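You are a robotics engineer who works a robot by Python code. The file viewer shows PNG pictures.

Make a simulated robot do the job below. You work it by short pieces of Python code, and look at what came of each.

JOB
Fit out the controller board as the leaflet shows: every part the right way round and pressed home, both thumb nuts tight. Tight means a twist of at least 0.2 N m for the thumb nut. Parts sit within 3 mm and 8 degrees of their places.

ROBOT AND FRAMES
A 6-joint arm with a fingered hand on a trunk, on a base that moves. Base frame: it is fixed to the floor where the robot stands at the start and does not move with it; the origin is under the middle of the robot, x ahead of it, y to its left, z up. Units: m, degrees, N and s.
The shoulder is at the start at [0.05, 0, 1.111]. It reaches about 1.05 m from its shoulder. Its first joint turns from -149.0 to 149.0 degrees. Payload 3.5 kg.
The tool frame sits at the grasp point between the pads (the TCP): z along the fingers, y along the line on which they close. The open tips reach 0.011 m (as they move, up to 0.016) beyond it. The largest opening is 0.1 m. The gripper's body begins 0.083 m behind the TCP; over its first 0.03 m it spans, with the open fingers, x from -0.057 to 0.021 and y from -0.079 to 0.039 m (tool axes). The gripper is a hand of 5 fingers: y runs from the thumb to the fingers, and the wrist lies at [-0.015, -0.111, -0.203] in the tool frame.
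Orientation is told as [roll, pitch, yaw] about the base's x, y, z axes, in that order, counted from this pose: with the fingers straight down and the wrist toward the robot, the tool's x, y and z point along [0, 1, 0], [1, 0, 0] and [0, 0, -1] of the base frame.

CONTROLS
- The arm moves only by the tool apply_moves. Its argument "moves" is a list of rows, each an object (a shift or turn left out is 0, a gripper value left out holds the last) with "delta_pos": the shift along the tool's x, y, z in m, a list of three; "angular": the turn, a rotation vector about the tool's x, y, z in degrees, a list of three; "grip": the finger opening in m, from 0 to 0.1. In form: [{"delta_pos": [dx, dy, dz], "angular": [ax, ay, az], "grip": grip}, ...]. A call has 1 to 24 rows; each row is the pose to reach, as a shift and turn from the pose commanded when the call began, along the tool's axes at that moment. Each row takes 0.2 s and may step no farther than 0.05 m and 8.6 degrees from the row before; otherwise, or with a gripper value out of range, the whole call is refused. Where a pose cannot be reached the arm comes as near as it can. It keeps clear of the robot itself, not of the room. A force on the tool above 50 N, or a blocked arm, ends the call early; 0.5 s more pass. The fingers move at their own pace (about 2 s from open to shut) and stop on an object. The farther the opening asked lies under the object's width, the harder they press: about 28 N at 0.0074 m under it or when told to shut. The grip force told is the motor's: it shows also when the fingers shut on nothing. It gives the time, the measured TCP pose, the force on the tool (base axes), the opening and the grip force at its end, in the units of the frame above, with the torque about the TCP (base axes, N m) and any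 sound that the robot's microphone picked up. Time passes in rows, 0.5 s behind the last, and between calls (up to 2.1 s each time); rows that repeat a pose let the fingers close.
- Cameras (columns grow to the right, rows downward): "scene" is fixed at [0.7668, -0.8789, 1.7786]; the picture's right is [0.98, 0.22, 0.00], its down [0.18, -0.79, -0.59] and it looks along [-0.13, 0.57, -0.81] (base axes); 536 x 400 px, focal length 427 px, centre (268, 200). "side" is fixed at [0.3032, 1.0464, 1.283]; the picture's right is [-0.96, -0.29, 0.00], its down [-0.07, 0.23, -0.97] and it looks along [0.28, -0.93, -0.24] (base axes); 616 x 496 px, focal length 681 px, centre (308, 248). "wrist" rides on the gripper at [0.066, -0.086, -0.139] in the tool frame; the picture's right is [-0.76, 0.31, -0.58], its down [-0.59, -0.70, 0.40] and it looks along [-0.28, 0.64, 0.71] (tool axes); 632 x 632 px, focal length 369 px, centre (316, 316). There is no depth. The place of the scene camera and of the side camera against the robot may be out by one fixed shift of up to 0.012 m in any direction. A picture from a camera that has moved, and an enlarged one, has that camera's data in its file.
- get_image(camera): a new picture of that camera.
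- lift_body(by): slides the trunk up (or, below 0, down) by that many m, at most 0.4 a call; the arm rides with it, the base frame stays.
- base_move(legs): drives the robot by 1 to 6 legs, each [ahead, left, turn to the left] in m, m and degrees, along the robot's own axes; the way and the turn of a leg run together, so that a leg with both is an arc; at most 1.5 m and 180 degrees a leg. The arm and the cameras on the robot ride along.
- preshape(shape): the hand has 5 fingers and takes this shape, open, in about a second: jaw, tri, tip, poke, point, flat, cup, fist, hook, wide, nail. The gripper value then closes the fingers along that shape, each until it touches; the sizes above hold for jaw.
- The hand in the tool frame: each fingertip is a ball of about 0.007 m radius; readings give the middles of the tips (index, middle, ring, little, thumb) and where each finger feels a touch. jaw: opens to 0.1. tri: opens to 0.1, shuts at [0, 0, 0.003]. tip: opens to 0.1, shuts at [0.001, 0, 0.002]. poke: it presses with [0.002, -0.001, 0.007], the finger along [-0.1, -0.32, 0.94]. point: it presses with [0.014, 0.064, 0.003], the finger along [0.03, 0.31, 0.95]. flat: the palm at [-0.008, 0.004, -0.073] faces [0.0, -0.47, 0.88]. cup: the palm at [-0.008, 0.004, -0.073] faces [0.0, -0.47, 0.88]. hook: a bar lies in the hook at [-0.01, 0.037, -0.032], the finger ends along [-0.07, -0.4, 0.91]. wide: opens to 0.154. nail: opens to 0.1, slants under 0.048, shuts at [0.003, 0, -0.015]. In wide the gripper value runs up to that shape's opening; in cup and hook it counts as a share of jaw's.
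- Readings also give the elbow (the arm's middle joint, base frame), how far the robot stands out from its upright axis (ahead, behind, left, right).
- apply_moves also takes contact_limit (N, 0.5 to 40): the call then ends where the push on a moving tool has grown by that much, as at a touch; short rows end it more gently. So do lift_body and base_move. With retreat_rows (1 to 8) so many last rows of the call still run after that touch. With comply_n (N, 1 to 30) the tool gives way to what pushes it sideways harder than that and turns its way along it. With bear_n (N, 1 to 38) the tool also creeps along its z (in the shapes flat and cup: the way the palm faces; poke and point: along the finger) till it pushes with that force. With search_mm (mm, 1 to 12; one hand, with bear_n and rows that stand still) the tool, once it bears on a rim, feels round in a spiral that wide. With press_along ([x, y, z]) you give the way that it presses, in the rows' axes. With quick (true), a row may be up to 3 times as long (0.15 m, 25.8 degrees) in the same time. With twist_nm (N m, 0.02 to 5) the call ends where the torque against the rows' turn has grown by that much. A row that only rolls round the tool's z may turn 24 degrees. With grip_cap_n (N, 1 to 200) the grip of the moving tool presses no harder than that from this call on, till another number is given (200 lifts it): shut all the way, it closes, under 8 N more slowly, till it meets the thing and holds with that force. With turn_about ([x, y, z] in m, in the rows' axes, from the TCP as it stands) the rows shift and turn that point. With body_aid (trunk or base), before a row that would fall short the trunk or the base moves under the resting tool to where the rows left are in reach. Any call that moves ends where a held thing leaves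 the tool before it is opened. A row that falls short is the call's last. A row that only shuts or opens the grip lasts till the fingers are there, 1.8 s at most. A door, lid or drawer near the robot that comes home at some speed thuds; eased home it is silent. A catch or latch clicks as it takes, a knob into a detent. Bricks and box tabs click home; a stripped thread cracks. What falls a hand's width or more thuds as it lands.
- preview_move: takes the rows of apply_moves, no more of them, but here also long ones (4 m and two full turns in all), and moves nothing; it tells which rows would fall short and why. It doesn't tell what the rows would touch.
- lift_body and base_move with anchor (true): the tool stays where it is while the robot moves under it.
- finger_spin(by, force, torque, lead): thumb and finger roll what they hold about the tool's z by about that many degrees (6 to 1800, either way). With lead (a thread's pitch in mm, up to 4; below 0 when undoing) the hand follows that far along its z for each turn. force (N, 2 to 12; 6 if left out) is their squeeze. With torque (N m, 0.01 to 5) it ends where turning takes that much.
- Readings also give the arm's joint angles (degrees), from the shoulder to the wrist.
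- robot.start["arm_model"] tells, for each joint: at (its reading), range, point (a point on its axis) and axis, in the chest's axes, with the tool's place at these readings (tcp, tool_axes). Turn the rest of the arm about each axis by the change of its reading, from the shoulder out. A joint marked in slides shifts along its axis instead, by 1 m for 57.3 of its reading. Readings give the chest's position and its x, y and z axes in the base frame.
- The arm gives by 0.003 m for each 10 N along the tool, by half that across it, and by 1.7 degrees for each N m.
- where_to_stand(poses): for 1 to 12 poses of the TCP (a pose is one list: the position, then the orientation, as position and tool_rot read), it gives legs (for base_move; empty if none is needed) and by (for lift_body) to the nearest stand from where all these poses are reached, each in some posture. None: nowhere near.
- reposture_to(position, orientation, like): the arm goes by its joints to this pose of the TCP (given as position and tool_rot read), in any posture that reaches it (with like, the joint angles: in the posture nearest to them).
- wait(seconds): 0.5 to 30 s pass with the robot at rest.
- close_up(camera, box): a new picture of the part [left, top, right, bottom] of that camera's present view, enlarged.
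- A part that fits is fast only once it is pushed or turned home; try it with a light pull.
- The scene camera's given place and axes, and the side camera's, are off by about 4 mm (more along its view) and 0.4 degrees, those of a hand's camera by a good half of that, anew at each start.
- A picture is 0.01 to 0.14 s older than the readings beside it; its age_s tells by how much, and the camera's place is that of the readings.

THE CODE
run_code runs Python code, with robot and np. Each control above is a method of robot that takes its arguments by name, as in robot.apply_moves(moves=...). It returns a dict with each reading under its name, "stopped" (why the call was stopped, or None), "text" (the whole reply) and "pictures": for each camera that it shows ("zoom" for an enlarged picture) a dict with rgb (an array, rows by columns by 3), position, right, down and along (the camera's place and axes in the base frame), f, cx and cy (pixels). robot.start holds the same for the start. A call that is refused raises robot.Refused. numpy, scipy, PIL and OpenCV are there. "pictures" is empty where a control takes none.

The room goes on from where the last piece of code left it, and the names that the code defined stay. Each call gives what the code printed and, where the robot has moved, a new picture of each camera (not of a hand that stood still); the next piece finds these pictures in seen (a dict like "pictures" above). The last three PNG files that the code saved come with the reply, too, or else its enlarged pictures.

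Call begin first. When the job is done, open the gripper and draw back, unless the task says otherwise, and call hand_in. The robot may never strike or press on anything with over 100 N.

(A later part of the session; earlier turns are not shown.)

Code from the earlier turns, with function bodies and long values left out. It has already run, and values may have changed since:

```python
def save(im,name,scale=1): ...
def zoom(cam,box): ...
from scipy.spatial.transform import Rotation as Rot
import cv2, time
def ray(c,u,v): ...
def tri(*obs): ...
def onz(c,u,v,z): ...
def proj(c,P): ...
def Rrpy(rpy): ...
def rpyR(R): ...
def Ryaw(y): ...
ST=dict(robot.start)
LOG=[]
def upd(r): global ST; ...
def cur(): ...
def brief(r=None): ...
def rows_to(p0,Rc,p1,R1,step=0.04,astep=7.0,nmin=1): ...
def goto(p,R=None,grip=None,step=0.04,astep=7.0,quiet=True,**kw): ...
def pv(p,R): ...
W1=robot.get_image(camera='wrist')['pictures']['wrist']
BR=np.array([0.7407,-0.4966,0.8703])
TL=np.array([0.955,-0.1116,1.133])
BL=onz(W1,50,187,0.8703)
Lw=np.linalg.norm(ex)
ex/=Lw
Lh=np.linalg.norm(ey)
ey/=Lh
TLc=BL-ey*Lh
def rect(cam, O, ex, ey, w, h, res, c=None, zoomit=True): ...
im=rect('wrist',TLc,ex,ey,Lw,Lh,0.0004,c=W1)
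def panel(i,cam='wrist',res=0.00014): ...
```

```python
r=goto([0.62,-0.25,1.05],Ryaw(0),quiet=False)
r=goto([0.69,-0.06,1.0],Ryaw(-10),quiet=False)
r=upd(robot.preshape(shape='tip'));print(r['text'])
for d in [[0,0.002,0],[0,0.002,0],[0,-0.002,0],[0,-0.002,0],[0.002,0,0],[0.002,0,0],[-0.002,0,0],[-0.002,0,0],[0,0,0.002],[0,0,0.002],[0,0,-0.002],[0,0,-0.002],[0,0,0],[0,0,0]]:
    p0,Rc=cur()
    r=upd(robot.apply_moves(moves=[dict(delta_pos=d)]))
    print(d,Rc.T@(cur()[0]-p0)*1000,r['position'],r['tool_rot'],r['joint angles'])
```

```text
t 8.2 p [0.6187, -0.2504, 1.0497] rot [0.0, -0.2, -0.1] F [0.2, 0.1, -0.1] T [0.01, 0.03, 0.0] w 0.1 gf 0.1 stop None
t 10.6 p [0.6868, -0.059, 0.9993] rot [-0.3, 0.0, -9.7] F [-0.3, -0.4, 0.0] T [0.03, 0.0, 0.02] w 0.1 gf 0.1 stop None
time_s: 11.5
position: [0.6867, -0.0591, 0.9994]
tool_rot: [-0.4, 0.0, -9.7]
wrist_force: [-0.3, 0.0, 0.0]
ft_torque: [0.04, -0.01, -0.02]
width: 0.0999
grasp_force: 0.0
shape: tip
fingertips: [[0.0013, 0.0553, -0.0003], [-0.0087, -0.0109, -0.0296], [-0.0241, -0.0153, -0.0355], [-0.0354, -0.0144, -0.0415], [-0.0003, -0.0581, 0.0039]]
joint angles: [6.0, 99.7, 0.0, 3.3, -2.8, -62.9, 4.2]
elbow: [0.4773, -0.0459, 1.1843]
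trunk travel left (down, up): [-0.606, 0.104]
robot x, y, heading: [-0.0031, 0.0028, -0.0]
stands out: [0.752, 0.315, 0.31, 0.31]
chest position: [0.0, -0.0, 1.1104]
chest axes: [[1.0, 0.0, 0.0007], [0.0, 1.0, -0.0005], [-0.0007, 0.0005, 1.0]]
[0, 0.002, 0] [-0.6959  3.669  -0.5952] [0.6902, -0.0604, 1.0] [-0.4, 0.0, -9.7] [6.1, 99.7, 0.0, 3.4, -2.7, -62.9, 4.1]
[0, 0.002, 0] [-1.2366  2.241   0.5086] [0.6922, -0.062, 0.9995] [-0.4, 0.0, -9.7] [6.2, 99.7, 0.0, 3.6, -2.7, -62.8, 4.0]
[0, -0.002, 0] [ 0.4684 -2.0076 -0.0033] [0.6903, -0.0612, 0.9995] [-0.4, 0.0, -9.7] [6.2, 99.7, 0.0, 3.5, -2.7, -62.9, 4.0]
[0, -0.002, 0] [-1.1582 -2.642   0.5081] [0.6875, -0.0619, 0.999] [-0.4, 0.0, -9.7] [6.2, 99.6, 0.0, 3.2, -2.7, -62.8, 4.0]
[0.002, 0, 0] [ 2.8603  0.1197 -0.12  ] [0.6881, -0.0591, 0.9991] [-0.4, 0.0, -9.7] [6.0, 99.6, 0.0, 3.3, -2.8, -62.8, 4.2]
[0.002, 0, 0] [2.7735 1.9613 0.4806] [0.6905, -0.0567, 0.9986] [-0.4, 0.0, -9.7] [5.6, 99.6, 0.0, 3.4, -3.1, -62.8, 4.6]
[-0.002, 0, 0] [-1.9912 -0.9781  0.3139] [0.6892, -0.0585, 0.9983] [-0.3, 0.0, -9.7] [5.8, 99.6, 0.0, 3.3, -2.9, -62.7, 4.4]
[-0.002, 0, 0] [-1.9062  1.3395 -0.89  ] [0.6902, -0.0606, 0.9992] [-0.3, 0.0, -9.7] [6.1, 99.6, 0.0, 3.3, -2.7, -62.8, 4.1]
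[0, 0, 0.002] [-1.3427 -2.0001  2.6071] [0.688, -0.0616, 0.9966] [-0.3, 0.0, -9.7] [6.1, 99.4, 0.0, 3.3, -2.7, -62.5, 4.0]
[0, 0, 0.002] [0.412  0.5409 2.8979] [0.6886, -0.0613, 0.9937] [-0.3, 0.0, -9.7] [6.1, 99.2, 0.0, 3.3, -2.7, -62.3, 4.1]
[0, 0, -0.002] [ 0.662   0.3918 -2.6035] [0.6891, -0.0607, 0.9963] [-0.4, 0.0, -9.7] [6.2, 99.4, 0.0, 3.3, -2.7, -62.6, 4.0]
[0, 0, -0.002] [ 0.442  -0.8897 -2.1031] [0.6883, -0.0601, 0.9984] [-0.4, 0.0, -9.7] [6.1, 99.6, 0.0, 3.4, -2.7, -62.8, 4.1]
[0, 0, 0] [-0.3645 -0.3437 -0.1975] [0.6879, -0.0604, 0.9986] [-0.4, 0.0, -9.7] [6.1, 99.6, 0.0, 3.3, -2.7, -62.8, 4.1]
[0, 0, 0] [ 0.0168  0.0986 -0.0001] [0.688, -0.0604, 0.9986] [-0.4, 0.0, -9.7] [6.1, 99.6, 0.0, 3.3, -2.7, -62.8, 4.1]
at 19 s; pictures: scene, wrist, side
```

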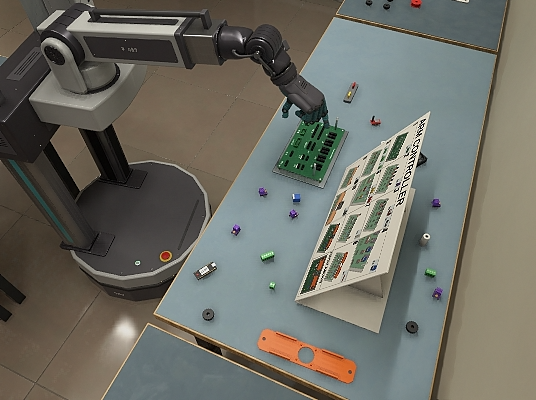

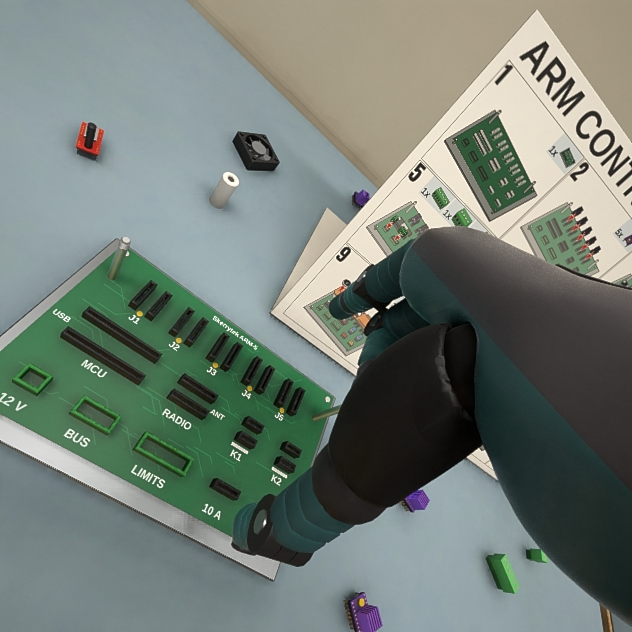

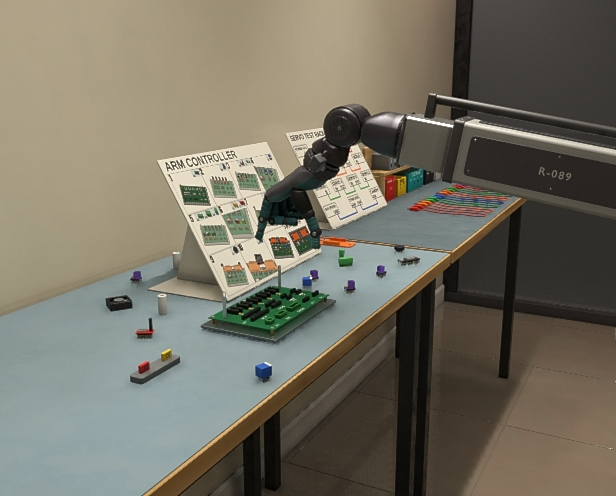

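```python
def grip(w,n=1,**kw):
    return upd(robot.apply_moves(moves=[dict(grip=float(w)) for i in range(n)],**kw))
for w in [0.06,0.04,0.03,0.02,0.012,0.005]:
    r=grip(w); print(w,r['width'],r['fingertips'],r['position'])
```

```text
0.06 0.0565 [[0.002, 0.0313, 0.0036], [-0.0083, -0.0122, -0.0342], [-0.0244, -0.0171, -0.0413], [-0.0323, -0.0158, -0.0498], [0.0, -0.037, 0.0037]] [0.6879, -0.0604, 0.9986]
0.04 0.0394 [[0.0001, 0.0264, 0.0039], [-0.0087, -0.0107, -0.0321], [-0.0242, -0.0157, -0.0409], [-0.0325, -0.0157, -0.0499], [-0.0002, -0.0284, 0.0034]] [0.6879, -0.0604, 0.9986]
0.03 0.0297 [[0.0006, 0.0173, 0.0037], [-0.0086, -0.012, -0.0329], [-0.0245, -0.0171, -0.0414], [-0.0325, -0.0157, -0.0499], [-0.0004, -0.0189, 0.0022]] [0.6879, -0.0604, 0.9986]
0.02 0.0179 [[0.0007, 0.0159, 0.0041], [-0.0087, -0.0117, -0.0321], [-0.0245, -0.0171, -0.0414], [-0.0325, -0.0157, -0.0499], [-0.0003, -0.0162, 0.0029]] [0.6879, -0.0604, 0.9985]
0.012 0.0129 [[0.0012, 0.011, 0.0024], [-0.0084, -0.0123, -0.0334], [-0.0245, -0.0171, -0.0414], [-0.0325, -0.0157, -0.0499], [-0.0006, -0.0107, 0.002]] [0.6879, -0.0604, 0.9985]
0.005 0.0066 [[0.0003, 0.01, 0.0022], [-0.009, -0.0123, -0.0325], [-0.0245, -0.0171, -0.0414], [-0.0325, -0.0157, -0.0499], [-0.0005, -0.0098, 0.0028]] [0.688, -0.0604, 0.9986]
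at 25 s; pictures: scene, wrist, side
```

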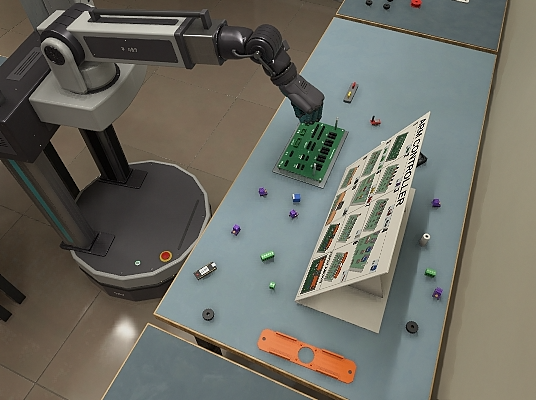

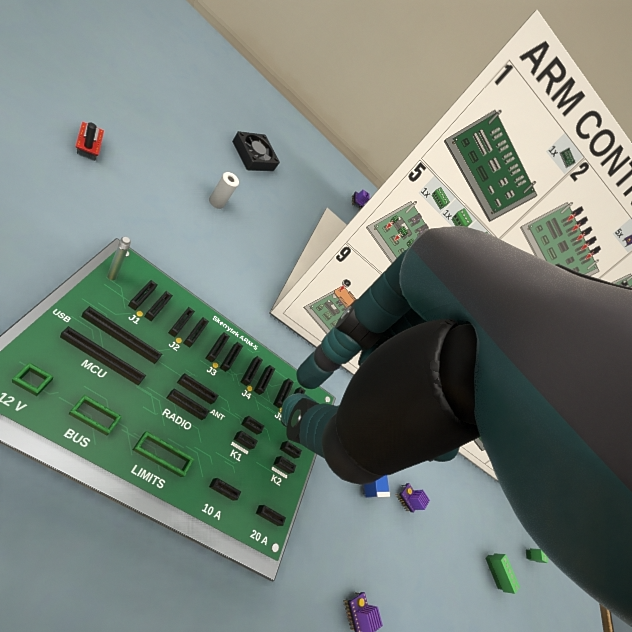

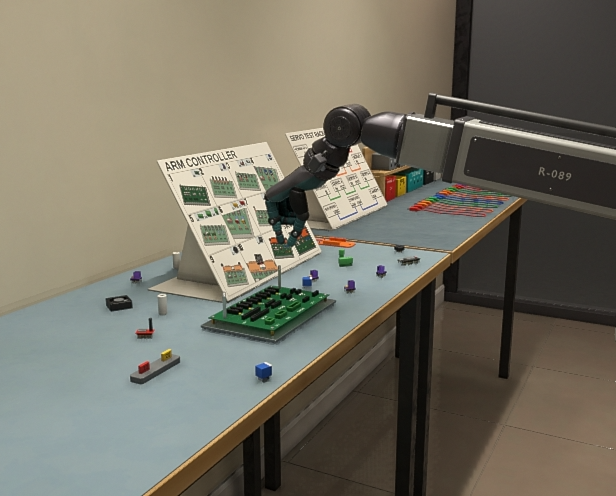

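```python
def tiles(n=2,box=(0,0,632,632),cam='wrist'):
    # big stitched picture
    l,t,r_,b=box; w=(r_-l)/n; T=[]
    for i in range(n):
        T.append([zoom(cam,[l+j*w,t+i*w,l+(j+1)*w,t+(i+1)*w]) for j in range(n)])
    c=dict(T[0][0]); c['rgb']=np.vstack([np.hstack([q['rgb'] for q in row]) for row in T])
    return c,T
t0=time.time()
c,T=tiles(2)
print(time.time()-t0)
for row in T:
    for q in row: print({a:b for a,b in q.items() if a!='rgb'},q['rgb'].shape)
save(c['rgb'],'a.png')
```

```text
2.7139365673065186
{'position': array([0.6157, 0.0187, 1.1365]), 'right': array([ 0.1753, -0.7951,  0.5807]), 'down': array([-0.7942, -0.4628, -0.3938]), 'along': array([ 0.5817, -0.3921, -0.7126]), 'f': 737.5, 'cx': 632.0, 'cy': 632.0, 'age_s': 0.102} (632, 632, 3)
{'position': array([0.6157, 0.0187, 1.1365]), 'right': array([ 0.1753, -0.7951,  0.5807]), 'down': array([-0.7942, -0.4628, -0.3938]), 'along': array([ 0.5817, -0.3921, -0.7126]), 'f': 737.5, 'cx': 0.0, 'cy': 632.0, 'age_s': 0.102} (632, 632, 3)
{'position': array([0.6157, 0.0187, 1.1365]), 'right': array([ 0.1753, -0.7951,  0.5807]), 'down': array([-0.7942, -0.4628, -0.3938]), 'along': array([ 0.5817, -0.3921, -0.7126]), 'f': 737.5, 'cx': 632.0, 'cy': 0.0, 'age_s': 0.102} (632, 632, 3)
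{'position': array([0.6157, 0.0187, 1.1365]), 'right': array([ 0.1753, -0.7951,  0.5807]), 'down': array([-0.7942, -0.4628, -0.3938]), 'along': array([ 0.5817, -0.3921, -0.7126]), 'f': 737.5, 'cx': 0.0, 'cy': 0.0, 'age_s': 0.102} (632, 632, 3)
at 25 s; pictures: a.png
```

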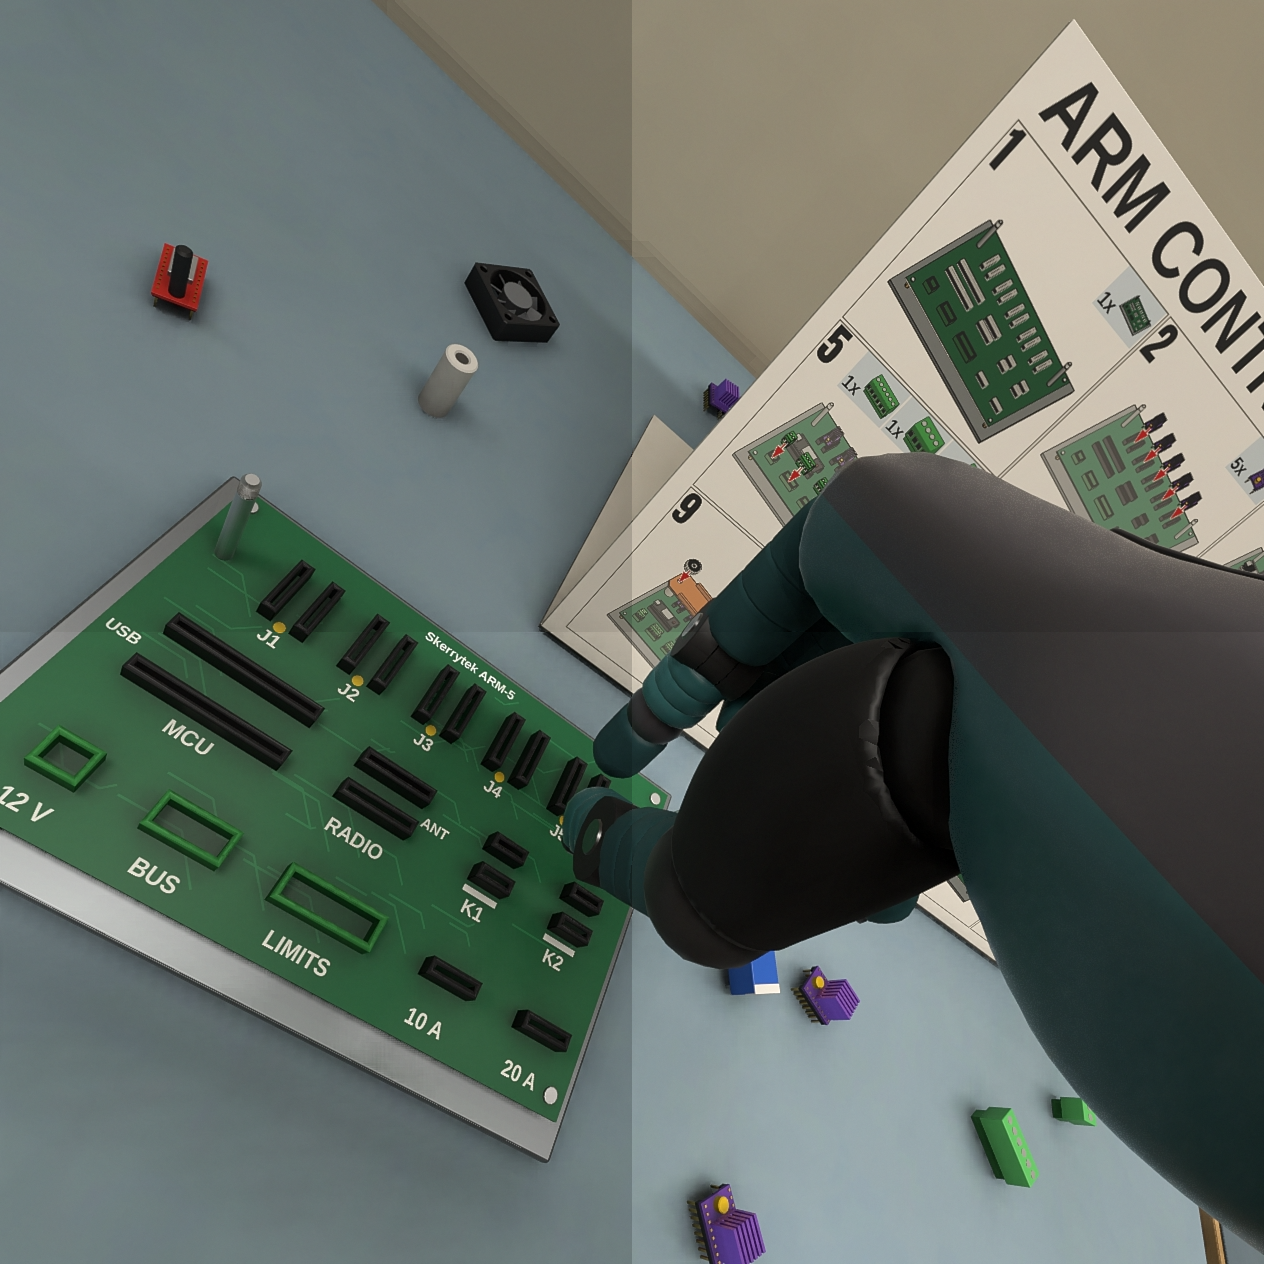

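```python
VIEWS=[]
def view(n=2,box=(0,0,632,632)):
    c,T=tiles(n,box); c['st']={k:v for k,v in ST.items() if k!='pictures'}; return c
VIEWS.append(view())
plan=[([0.66,-0.10,1.0],[0,0,-10]),([0.70,-0.12,1.0],[0,12,-10]),([0.66,-0.12,1.0],[-15,15,-25]),([0.65,-0.08,1.0],[0,0,-50]),([0.62,-0.05,1.0],[0,0,-90]),([0.62,-0.03,1.03],[15,0,-100]),
([0.66,-0.07,1.06],[0,0,-50]),([0.70,-0.10,1.05],[0,0,10]),([0.73,-0.09,1.0],[0,0,40]),([0.75,-0.06,1.0],[0,0,75]),([0.75,-0.04,1.02],[0,0,100]),([0.72,-0.10,1.0],[-10,10,30]),([0.69,-0.10,0.99],[0,0,-10])]
for p,o in plan:
    t=pv(p,Rrpy(o))
    if not t.startswith('every row'): print(p,o,t); continue
    r=goto(p,Rrpy(o),quiet=False)
    if r['stopped']: break
    upd(robot.wait(seconds=0.5))
    VIEWS.append(view())
m=np.vstack([np.hstack([cv2.resize(VIEWS[min(i*5+j,len(VIEWS)-1)]['rgb'],(316,316),interpolation=cv2.INTER_AREA) for j in range(5)]) for i in range(3)])
save(m,'a.png')
```

```text
t 26.4 p [0.661, -0.1018, 0.9976] rot [0.3, 0.2, -10.3] F [0.3, 0.7, -0.1] T [0.0, 0.01, -0.03] w 0.0072 gf 0.0 stop None
t 27.7 p [0.7017, -0.1222, 1.0025] rot [0.0, 12.0, -9.7] F [-0.1, -0.5, 0.1] T [0.02, 0.0, 0.03] w 0.0072 gf 0.1 stop None
goto err 0.0042473521163190805
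time_s: 29.2
position: [0.6582, -0.1166, 0.9982]
tool_rot: [-15.2, 15.0, -25.2]
wrist_force: [-0.8, -0.1, -0.5]
ft_torque: [0.02, 0.0, 0.01]
width: 0.0072
grasp_force: 0.1
shape: tip
fingertips: [[0.0003, 0.01, 0.0022], [-0.009, -0.0123, -0.0325], [-0.0245, -0.0171, -0.0414], [-0.0328, -0.0163, -0.0474], [-0.0005, -0.0098, 0.0028]]
joint angles: [5.8, 100.7, 0.0, 6.2, -19.0, -83.2, 11.9]
elbow: [0.5284, -0.0493, 1.2008]
joints allow a turn about the tool's z of: [70.0, -70.0]
trunk travel left (down, up): [-0.606, 0.104]
robot x, y, heading: [-0.0031, 0.0028, -0.0]
stands out: [0.727, 0.315, 0.31, 0.31]
chest position: [0.0001, -0.0001, 1.1104]
chest axes: [[1.0, -0.0001, 0.0006], [0.0001, 1.0, -0.0005], [-0.0006, 0.0005, 1.0]]
t 29.2 p [0.6582, -0.1166, 0.9982] rot [-15.2, 15.0, -25.2] F [-0.8, -0.1, -0.5] T [0.02, 0.0, 0.01] w 0.0072 gf 0.1 stop None
t 31.1 p [0.6514, -0.0821, 1.0012] rot [0.2, 0.0, -50.1] F [0.2, 0.3, -0.3] T [-0.01, 0.01, 0.01] w 0.0072 gf 0.2 stop None
t 33.1 p [0.6203, -0.0482, 0.9998] rot [0.4, -0.1, -90.4] F [0.4, 0.2, -0.4] T [0.02, 0.0, -0.03] w 0.0072 gf 0.1 stop None
t 34.6 p [0.6191, -0.0291, 1.0311] rot [14.8, 0.1, -99.8] F [-0.6, 0.3, -0.2] T [-0.01, -0.02, -0.01] w 0.0072 gf 0.0 stop None
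t 37.1 p [0.659, -0.0707, 1.0602] rot [0.0, -0.4, -50.2] F [0.0, 0.0, -0.5] T [0.03, -0.01, 0.01] w 0.0072 gf 0.0 stop None
t 39.8 p [0.6992, -0.0996, 1.0479] rot [0.1, 0.2, 10.2] F [0.3, 1.0, 0.0] T [-0.01, 0.01, 0.04] w 0.0072 gf 0.1 stop None
t 41.6 p [0.7295, -0.0888, 1.001] rot [0.3, -0.2, 40.4] F [0.4, -0.3, -0.1] T [0.04, 0.03, 0.05] w 0.0072 gf 0.2 stop None
[0.75, -0.06, 1.0] [0, 0, 75] would fall short: row 2 (row 2: the arm would meet the robot's body; short by 0.005 m and 4.0 degrees; the last pose is in reach with the trunk moved by 0.05 m; with body_aid the robot looks for a place from which the rows are in reach)
fingertips at the last pose, as now bent (base frame): [[0.753, -0.051, 0.998], [0.756, -0.074, 1.032], [0.77, -0.083, 1.041], [0.779, -0.085, 1.048], [0.748, -0.07, 0.997]]
[0.75, -0.04, 1.02] [0, 0, 100] would fall short: row 2 (row 2: the arm would meet the robot's body; short by 0.03 m and 31.0 degrees; the last pose is in reach with the trunk moved by 0.05 m; with body_aid the robot looks for a place from which the rows are in reach)
fingertips at the last pose, as now bent (base frame): [[0.748, -0.031, 1.018], [0.762, -0.051, 1.052], [0.777, -0.053, 1.061], [0.786, -0.051, 1.068], [0.753, -0.05, 1.017]]
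t 43.2 p [0.7215, -0.1004, 1.0014] rot [-10.3, 10.2, 29.7] F [-0.4, -0.5, -0.5] T [-0.02, -0.02, -0.02] w 0.0072 gf 0.1 stop None
t 45.4 p [0.6914, -0.1009, 0.9869] rot [0.4, -0.1, -10.1] F [0.7, -0.5, 1.1] T [0.02, -0.05, 0.02] w 0.0072 gf 0.1 stop None
at 46 s; pictures: scene, wrist, side, a.png
```

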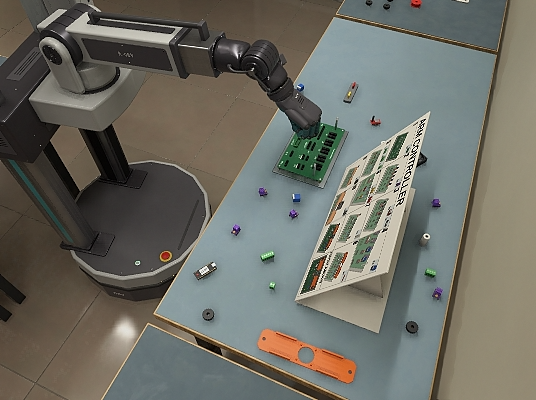

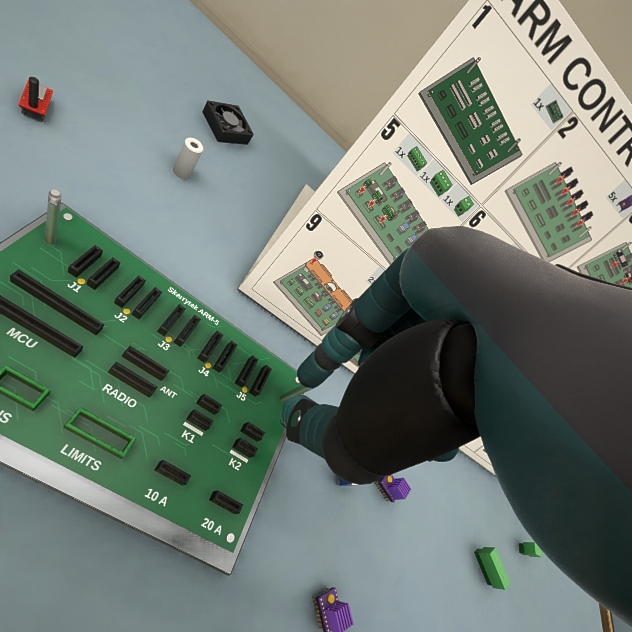

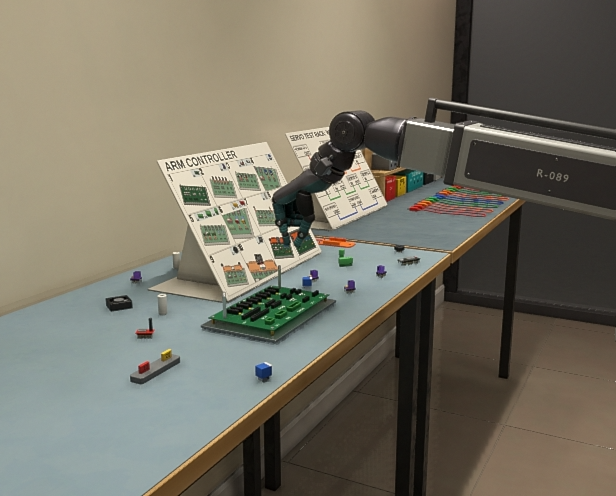

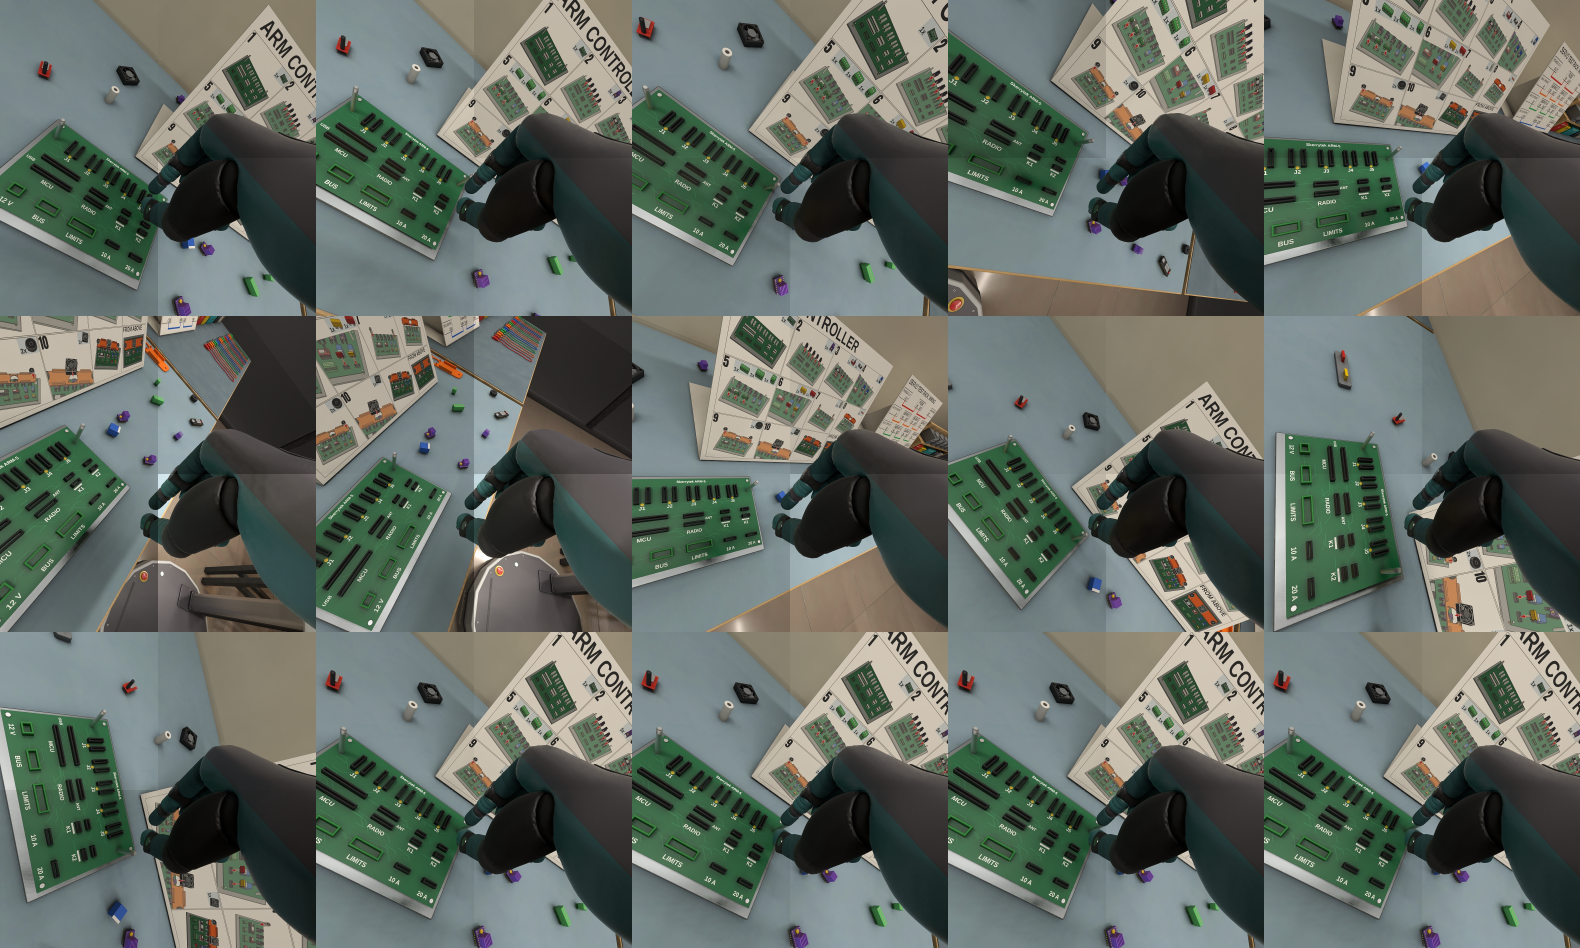

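```python
from scipy.optimize import least_squares
from scipy.sparse import lil_matrix
def warp(c,O,ex_,ey_,w,h,res,interp=cv2.INTER_CUBIC):
    nx,ny=int(round(w/res)),int(round(h/res))
    X,Y=np.meshgrid((np.arange(nx)+.5)*res,(np.arange(ny)+.5)*res)
    P=O+X[...,None]*ex_+Y[...,None]*ey_
    uv=(proj(c,P)-0.5).astype(np.float32)
    uv[((P-c['position'])@c['along'])<0.01]=-100
    return cv2.remap(np.ascontiguousarray(c['rgb']),uv[...,0],uv[...,1],interp),uv+0.5
a=np.radians(-11); eB=np.array([np.cos(a),np.sin(a),0]); eR=np.array([np.sin(a),-np.cos(a),0])
Cb=np.array([0.705,-0.043,0.882])
planes={'B':(Cb-eR*0.12+eB*0.085,eR,-eB,0.24,0.17,0.0002),'L':(TLc,ex,ey,Lw,Lh,0.0004)}
HM=np.zeros((632,632),np.uint8)
cv2.fillPoly(HM,[np.array([(632,270),(540,250),(470,218),(420,220),(340,300),(290,370),(270,420),(320,475),(360,492),(470,470),(520,550),(632,632)])],1)
sift=cv2.SIFT_create(contrastThreshold=0.02)
FE={}
for i,c in enumerate(VIEWS):
    for k,(O,e1,e2,w,h,res) in planes.items():
        im,uv=warp(c,O,e1,e2,w,h,res)
        ok=(uv[...,0]>6)&(uv[...,0]<1258)&(uv[...,1]>6)&(uv[...,1]<1258)
        ok&=cv2.remap(HM,uv[...,0]/2,uv[...,1]/2,cv2.INTER_NEAREST)==0
        g=cv2.cvtColor(im,cv2.COLOR_RGB2GRAY)
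        FE[i,k]=(im,g,ok)
save(np.vstack([np.hstack([FE[i*3+j,'B'][0] for j in range(3)]) for i in range(4)]),'a.png',0.4)
```

```text
at 46 s; pictures: a.png
```

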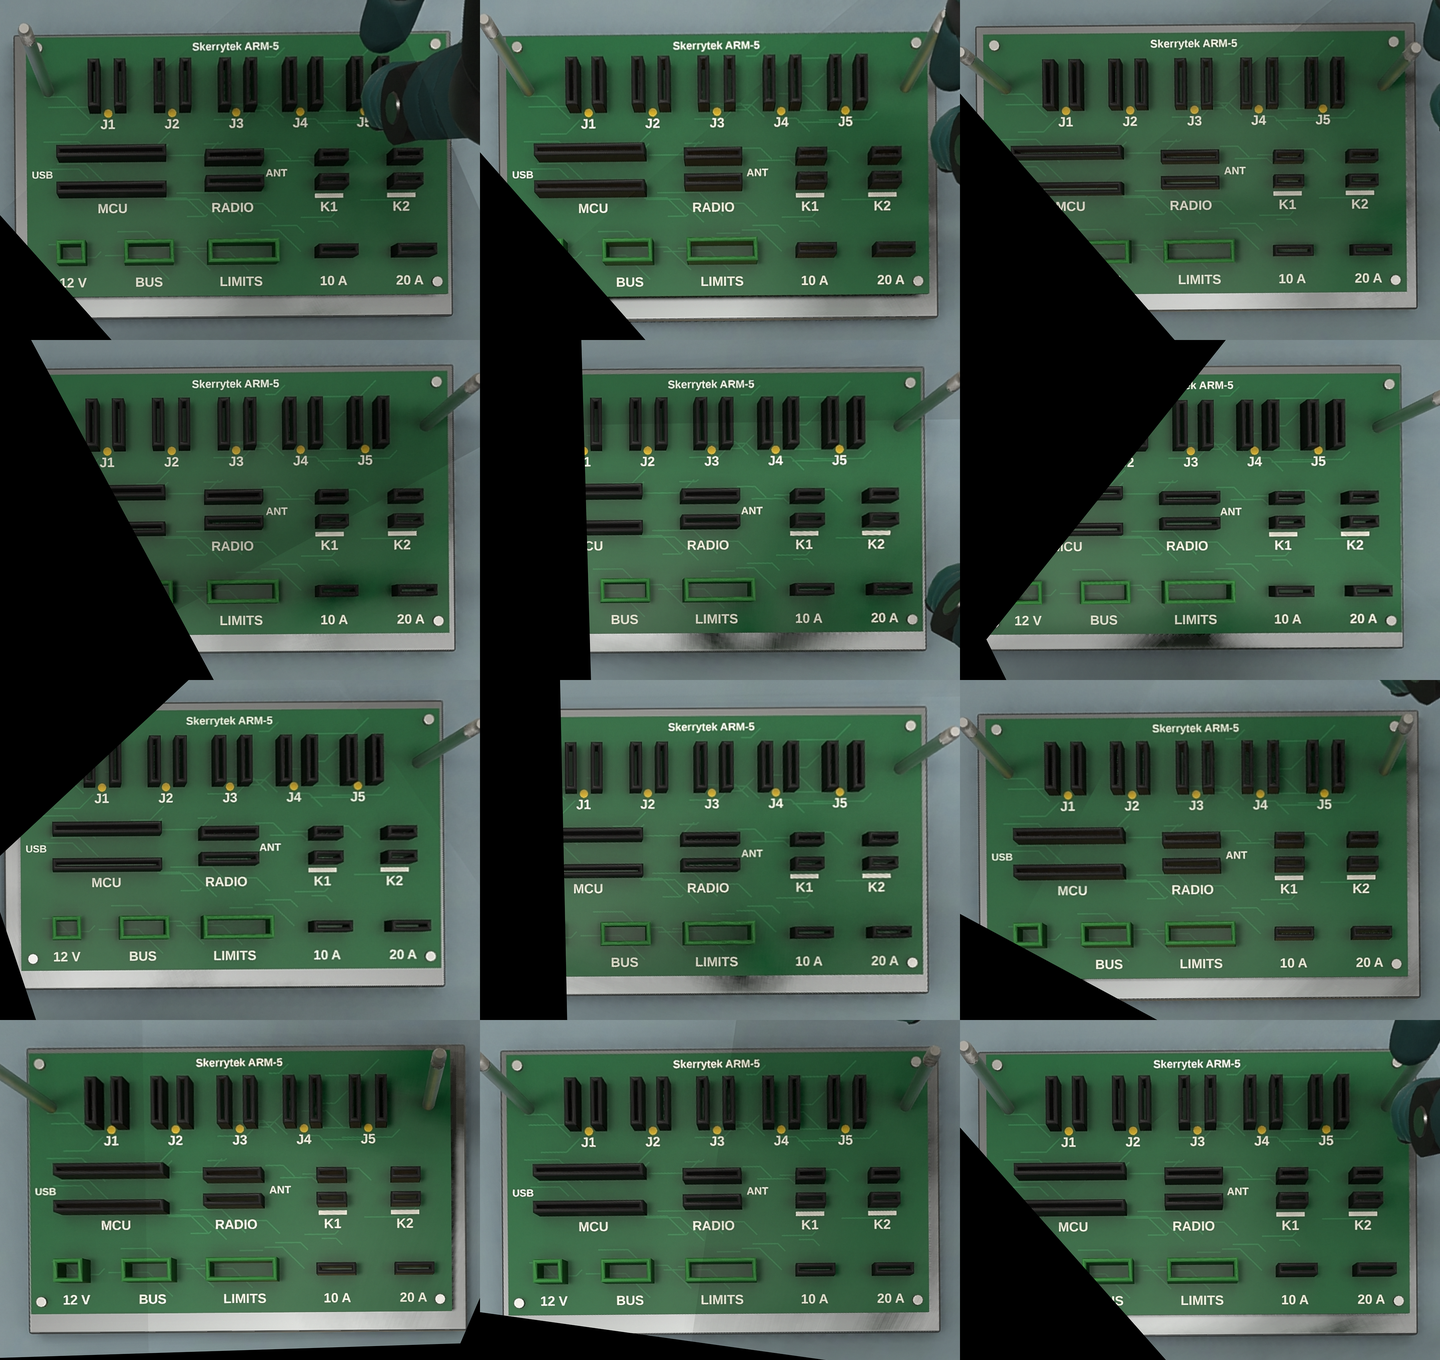

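```python
def subpix(S):
    _,mx,_,(x,y)=cv2.minMaxLoc(S)
    if x<1 or y<1 or x>=S.shape[1]-1 or y>=S.shape[0]-1: return x,y,0
    dx=0.5*(S[y,x-1]-S[y,x+1])/(S[y,x-1]-2*S[y,x]+S[y,x+1]-1e-9);dy=0.5*(S[y-1,x]-S[y+1,x])/(S[y-1,x]-2*S[y,x]+S[y+1,x]-1e-9)
    return x+dx,y+dy,mx
def matchp(ref,g,ok,pt,hw,hh,sr,thr=0.8):
    x,y=int(pt[0]),int(pt[1])
    T=ref[y-hh:y+hh+1,x-hw:x+hw+1]
    x0,y0=max(0,x-hw-sr),max(0,y-hh-sr)
    A=g[y0:y+hh+sr+1,x0:x+hw+sr+1]
    if A.shape[0]<T.shape[0]+2 or A.shape[1]<T.shape[1]+2: return None
    mx,my,s=subpix(cv2.matchTemplate(A,T,cv2.TM_CCOEFF_NORMED))
    if s<thr: return None
    X,Y=x0+mx+hw,y0+my+hh
    if not ok[int(Y)-hh:int(Y)+hh+1,int(X)-hw:int(X)+hw+1].all(): return None
    return X,Y,s
def redch(im): return np.ascontiguousarray(im[...,0])
# board patches in view 10 (coords from the 0.4 montage)
bp=[(686,1064,40,15),(712,1064,30,15),(742,1064,35,15),(589,1142,24,15),(653,1142,24,15),(717,1142,24,15),(781,1141,24,15),(845,1141,24,15),(523,1193,28,15),(593,1227,45,20),(702,1226,32,20),(724,1226,32,20),(757,1191,26,15),(810,1224,26,18),(883,1223,26,18),(552,1302,40,20),(629,1301,42,20),(707,1300,32,20),(731,1300,32,20),(814,1299,42,20),(890,1299,40,20)]
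bp=[((x-480)*2.5,(y-1020)*2.5,a_,b_) for x,y,a_,b_ in bp]
REF={'B':(redch(FE[10,'B'][0]),bp)}
# leaflet
gl=redch(FE[7,'L'][0]);okl=cv2.erode(FE[7,'L'][2].astype(np.uint8),np.ones((45,45),np.uint8));okl[:25]=0;okl[-25:]=0;okl[:,:25]=0;okl[:,-25:]=0
pts=cv2.goodFeaturesToTrack(cv2.GaussianBlur(gl,(0,0),1.5),90,0.05,45,mask=okl,blockSize=15)[:,0]
REF['L']=(gl,[(x,y,18,18) for x,y in pts])
def tracks(cams,planes,sr,thr=0.8):
    OBS=[]
    for i,c in enumerate(cams):
        for k,(O,e1,e2,w,h,res) in planes.items():
            im,uv=warp(c,O,e1,e2,w,h,res)
            ok=(uv[...,0]>4)&(uv[...,0]<1260)&(uv[...,1]>4)&(uv[...,1]<1260)
            ok&=cv2.remap(HM,uv[...,0]/2,uv[...,1]/2,cv2.INTER_NEAREST)==0
            ref,ps=REF[k];g=redch(im)
            for j,(x,y,hw,hh) in enumerate(ps):
                m=matchp(ref,g,ok,(x,y),hw,hh,sr[k],thr)
                if m:
                    P=O+e1*(m[0]+.5)*res+e2*(m[1]+.5)*res
                    OBS.append((i,k,j,proj(c,P),P))
    return OBS
OBS=tracks(VIEWS,planes,{'B':40,'L':30})
for i in range(len(VIEWS)): print(i,sum(o[0]==i and o[1]=='B' for o in OBS),sum(o[0]==i and o[1]=='L' for o in OBS))
def camR(c):
    M=np.stack([c['right'],c['down'],c['along']],1);u,s,vt=np.linalg.svd(M);return u@vt
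def setcam(c,Rm,p):
    d=dict(c);d['right'],d['down'],d['along']=Rm[:,0].copy(),Rm[:,1].copy(),Rm[:,2].copy();d['position']=np.array(p);return d
def BA(VIEWS,OBS,free_f=False):
    keys=sorted({(o[1],o[2]) for o in OBS}); keys=[k for k in keys if sum((o[1],o[2])==k for o in OBS)>=3]
    OB=[o for o in OBS if (o[1],o[2]) in keys]
    ki={k:i for i,k in enumerate(keys)}
    X0=np.array([np.median([o[4] for o in OB if (o[1],o[2])==k],0) for k in keys])
    nv=len(VIEWS);Rs=np.array([camR(c) for c in VIEWS]);ps=np.array([c['position'] for c in VIEWS])
    vi=np.array([o[0] for o in OB]);pi=np.array([ki[o[1],o[2]] for o in OB]);uv=np.array([o[3] for o in OB])
    isB=np.array([k[0]=='B' for k in keys])
    tcp=np.array([c['st']['position'] for c in VIEWS])
    def unpack(x):
        he=x[:6];d=x[8:8+6*nv].reshape(nv,6);X=X0+x[8+6*nv:].reshape(-1,3)
        Rh=Rot.from_rotvec(he[:3]).as_matrix()
        Rn=Rot.from_rotvec(d[:,:3]).as_matrix()
        R=Rn@Rs@Rh;p=tcp+np.einsum('nij,nj->ni',Rn,ps+Rs@he[3:]-tcp)+d[:,3:]
        return he,d,X,R,p
    def f(x):
        he,d,X,R,p=unpack(x)
        q=np.einsum('nji,nj->ni',R[vi],X[pi]-p[vi])
        e=(632+737.5*(1+x[6])*q[:,:2]/q[:,2:]-uv)/0.3
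        return np.concatenate([e.ravel(),(d[:,:3]/np.radians(0.12)).ravel(),(d[:,3:]/0.0008).ravel(),he[:3]/np.radians(0.3),he[3:]/0.003,[x[6]/(0.01 if free_f else 1e-6)],(X[isB,2]-0.882-x[7])/0.00005])
    x=np.zeros(8+6*nv+3*len(keys))
    s=least_squares(f,x,loss='soft_l1',x_scale=0.001,max_nfev=60)
    he,d,X,R,p=unpack(s.x)
    e=f(s.x)[:2*len(OB)]*0.3
    print('res med',np.median(abs(e)),'rms',np.sqrt(np.mean(e**2)),'he',np.degrees(he[:3]),he[3:]*1000,'f',s.x[6],'zb',0.882+s.x[7])
    print(np.hstack([np.degrees(d[:,:3]),d[:,3:]*1000]))
    return he,keys,X,[setcam(c,R[i],p[i]) for i,c in enumerate(VIEWS)],0.882+s.x[7]
t0=time.time();out=BA(VIEWS,OBS,True);print(time.time()-t0)
```

```text
0 19 12
1 20 27
2 17 19
3 16 42
4 17 73
5 15 23
6 21 39
7 19 90
8 20 6
9 21 12
10 21 13
11 17 20
res med 0.019151417031650908 rms 1.1032994731811696 he [ 0.0694 -0.1242  0.0379] [ 0.7844 -1.4609  2.2329] f 6.259897764888547e-05 zb 0.8822502565742953
[[ 0.0563 -0.0948 -0.0219 -0.1259 -0.072   0.2965]
 [ 0.0042  0.0276 -0.0717  0.3106  0.5752 -0.4082]
 [-0.0638  0.0234 -0.042  -0.9368 -0.3072 -0.1792]
 [ 0.0504  0.0071 -0.0136 -0.0071  0.6749 -0.7838]
 [-0.0872 -0.0453  0.0202 -0.9878 -0.0506  0.6243]
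 [ 0.0339 -0.0711  0.0645  0.8945  0.0944  0.9279]
 [ 0.0545  0.0227  0.0236 -0.8242 -0.0572  0.3544]
 [-0.0401 -0.0148  0.0596  0.3956 -0.4624  0.3445]
 [-0.0786 -0.0265 -0.031   1.3436 -0.8093 -0.1244]
 [ 0.0189  0.0115 -0.017  -0.0364  0.3754 -0.4621]
 [ 0.0222  0.0019 -0.0158 -0.0288 -0.7429  0.2073]
 [-0.0013  0.0845  0.0637  0.0731  0.7932 -0.8932]]
3.9958701133728027
at 46 s; pictures: none, as the robot has not moved
```

```python
he,keys,X,CV,ZB=out
def resid(OBS,keys,X,CV):
    ki={k:i for i,k in enumerate(keys)}
    return [(o,np.linalg.norm(proj(CV[o[0]],X[ki[o[1],o[2]]])-o[3])) for o in OBS if (o[1],o[2]) in ki]
good=[o for o,e in resid(OBS,keys,X,CV) if e<0.4];print(len(good),len(OBS))
he,keys,X,CV,ZB=BA(VIEWS,good)
XL=X[[k[0]=='L' for k in keys]];cL=XL.mean(0);nL=np.linalg.svd(XL-cL)[2][2];print(cL,nL,np.std((XL-cL)@nL))
XB={k[1]:x for k,x in zip(keys,X) if k[0]=='B'}
d=XB[7]-XB[3];print(d,np.linalg.norm(d),np.degrees(np.arctan2(d[1],d[0]))+90)
Cb[2]=ZB
im,uv=warp(CV[10],Cb-eR*0.12+eB*0.085,eR,-eB,0.24,0.17,0.0002);save(im,'a.png')
```

```text
559 599
res med 0.0178096034010764 rms 0.039619883998104156 he [ 0.0699 -0.124   0.0361] [ 0.7837 -1.4591  2.2438] f 1.8819119856432164e-10 zb 0.8822345617966063
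[[ 0.056  -0.0953 -0.0229 -0.1278 -0.0707  0.2897]
 [-0.0014  0.0313 -0.0736  0.3148  0.587  -0.4043]
 [-0.0615  0.0224 -0.041  -0.9361 -0.3152 -0.1811]
 [ 0.0499  0.0049 -0.0136 -0.0093  0.673  -0.789 ]
 [-0.088  -0.0463  0.0202 -0.9883 -0.0505  0.6218]
 [ 0.0327 -0.0715  0.0645  0.896   0.0945  0.9295]
 [ 0.0528  0.0217  0.0236 -0.8259 -0.0557  0.3546]
 [-0.0417 -0.0177  0.06    0.39   -0.4598  0.3395]
 [-0.0801 -0.0265 -0.0311  1.342  -0.8064 -0.1212]
 [ 0.0181  0.0119 -0.0171 -0.0397  0.3726 -0.4604]
 [ 0.0212  0.0022 -0.016  -0.0307 -0.7431  0.2079]
 [ 0.0023  0.0929  0.0661  0.0835  0.7866 -0.8717]]
[ 0.8504 -0.2545  0.9787] [-0.8545  0.14    0.5002] 0.0001054865880770159
[-0.0238 -0.1252  0.    ] 0.12746235006764123 -10.76233571013158
at 46 s; pictures: a.png
```

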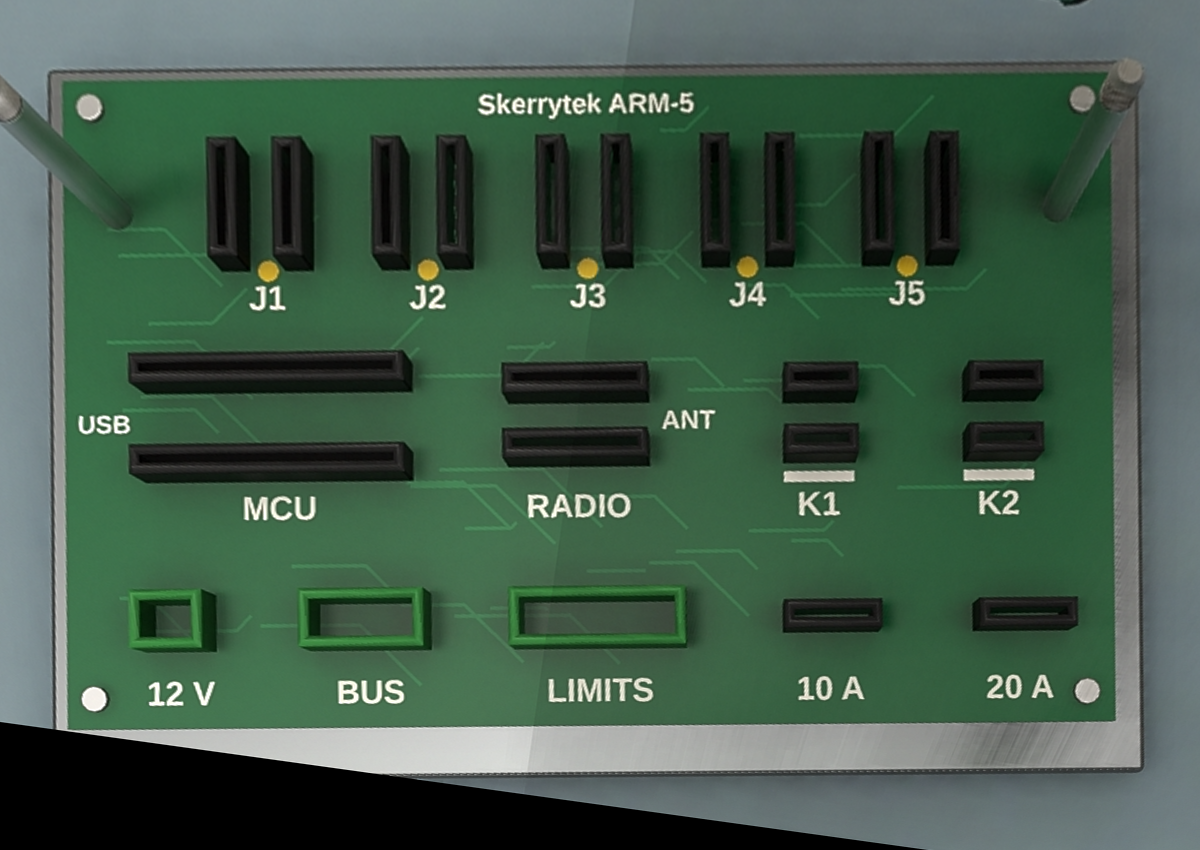

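```python
OB0=Cb-eR*0.12+eB*0.085+eR*589.2*0.0002-eB*401*0.0002
YB=-10.52;a=np.radians(YB); eB=np.array([np.cos(a),np.sin(a),0]); eR=np.array([np.sin(a),-np.cos(a),0]);eZ=np.array([0,0,1.])
print(OB0)
def B(u,v,h=0): return OB0+(eR*u+eB*v+eZ*h)/1000
def toB(P):
    d=(np.asarray(P)-OB0)*1000;return np.array([d@eR,d@eB,d[2]])
def bortho(c,u0,u1,v0,v1,h,res=0.2): return warp(c,B(u0,v1,h),eR,-eB,(u1-u0)/1000,(v1-v0)/1000,res/1000)
def gridded(im,u0,v1,res,step=5,gam=1.0):
    im=np.ascontiguousarray((255*(im/255.)**gam).astype(np.uint8));H,W=im.shape[:2];ov=im.copy()
    for u in np.arange(np.ceil(u0/step)*step,u0+W*res,step):
        x=int((u-u0)/res);cv2.line(ov,(x,0),(x,H),(255,255,0),1);cv2.putText(im,'%g'%u,(x+2,12),0,0.4,(255,255,255),1);cv2.putText(ov,'%g'%u,(x+2,12),0,0.4,(255,255,255),1)
    for v in np.arange(np.floor(v1/step)*step,v1-H*res,-step):
        y=int((v1-v)/res);cv2.line(ov,(0,y),(W,y),(255,255,0),1);cv2.putText(im,'%g'%v,(2,y-2),0,0.4,(255,255,255),1);cv2.putText(ov,'%g'%v,(2,y-2),0,0.4,(255,255,255),1)
    return cv2.addWeighted(im,0.7,ov,0.3,0)
# plane sweep
def medortho(u0,u1,v0,v1,h,res=0.2):
    S=[]
    for c in CV:
        im,uv=bortho(c,u0,u1,v0,v1,h,res);ok=(uv[...,0]>4)&(uv[...,0]<1260)&(uv[...,1]>4)&(uv[...,1]<1260)
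        ok&=cv2.remap(HM,uv[...,0]/2,uv[...,1]/2,cv2.INTER_NEAREST)==0
        im=im.astype(np.float32);im[~ok]=np.nan;S.append(im)
    return np.nan_to_num(np.nanmean(S,0))
save(np.vstack([np.hstack([(255*(medortho(-20,60,-50,55,h+d,0.25)/255)**0.6) for d in (0,1,2)]) for h in (4,7)]),'a.png',1.4)
```

```text
[ 0.7101 -0.0418  0.8822]
at 46 s; pictures: a.png
```

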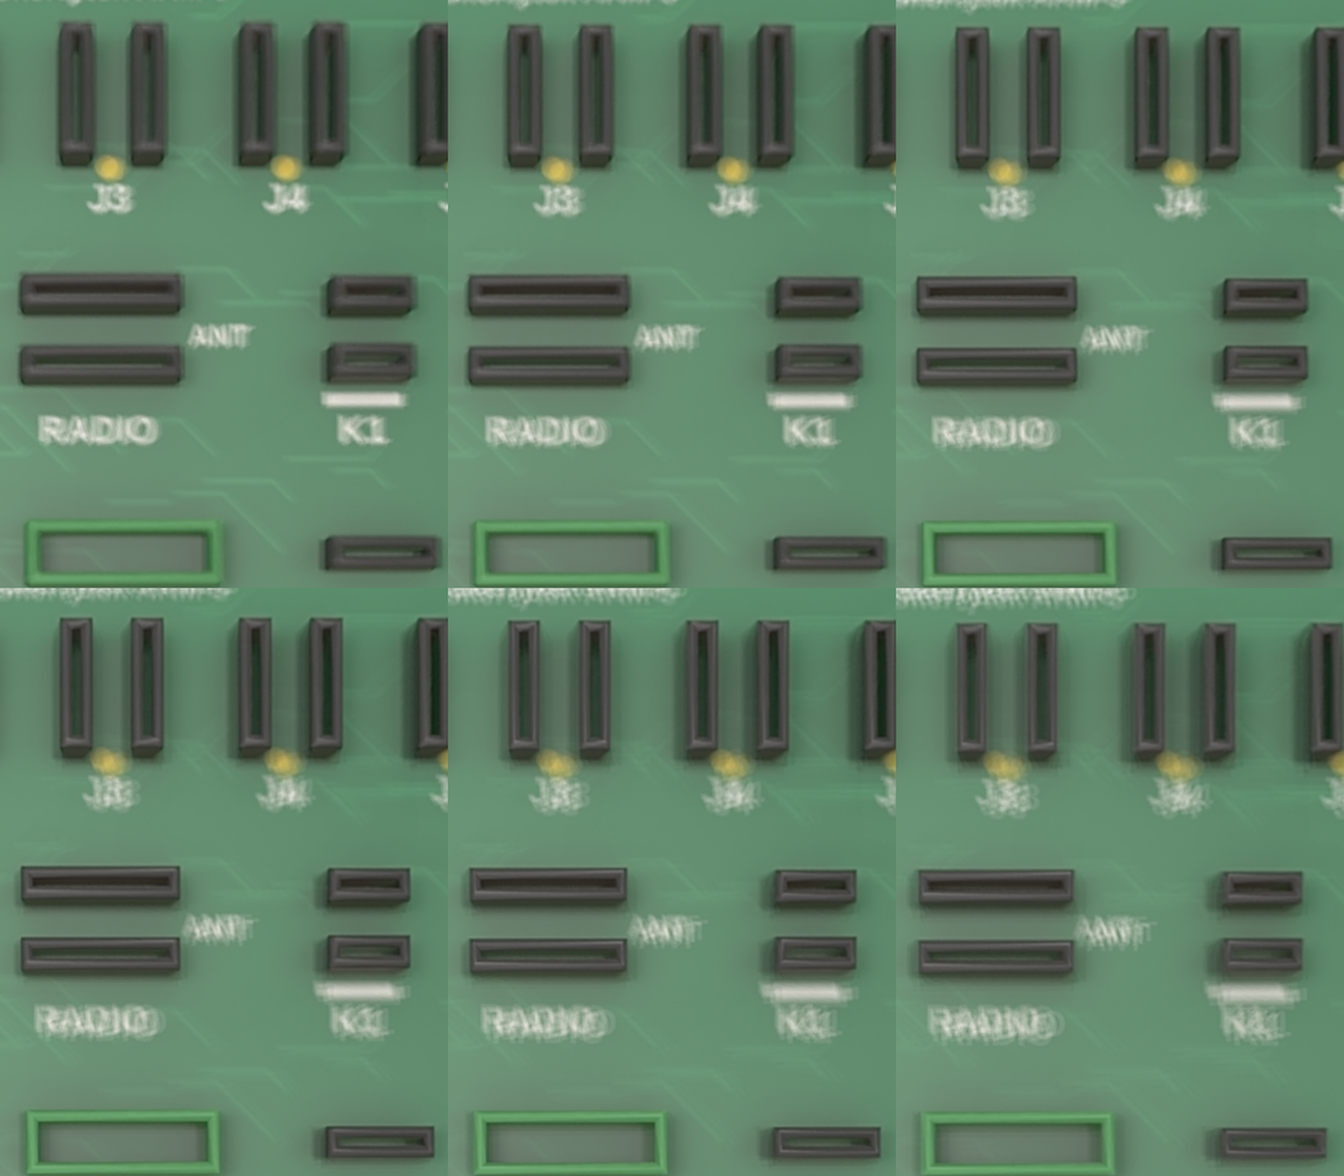

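```python
save(gridded(medortho(-110,10,-60,60,7.5,0.1),-110,60,0.1,gam=0.6),'a.png')
save(gridded(medortho(-10,110,-60,60,7.5,0.1),-10,60,0.1,gam=0.6),'b.png')
save(np.vstack([np.hstack([gridded(medortho(u0,u0+24,25,49,h,0.1),u0,49,0.1) for h in (42,44,46,48,50,52)]) for u0 in (-106,82)]),'c.png')
```

```text
at 46 s; pictures: a.png, b.png, c.png
```

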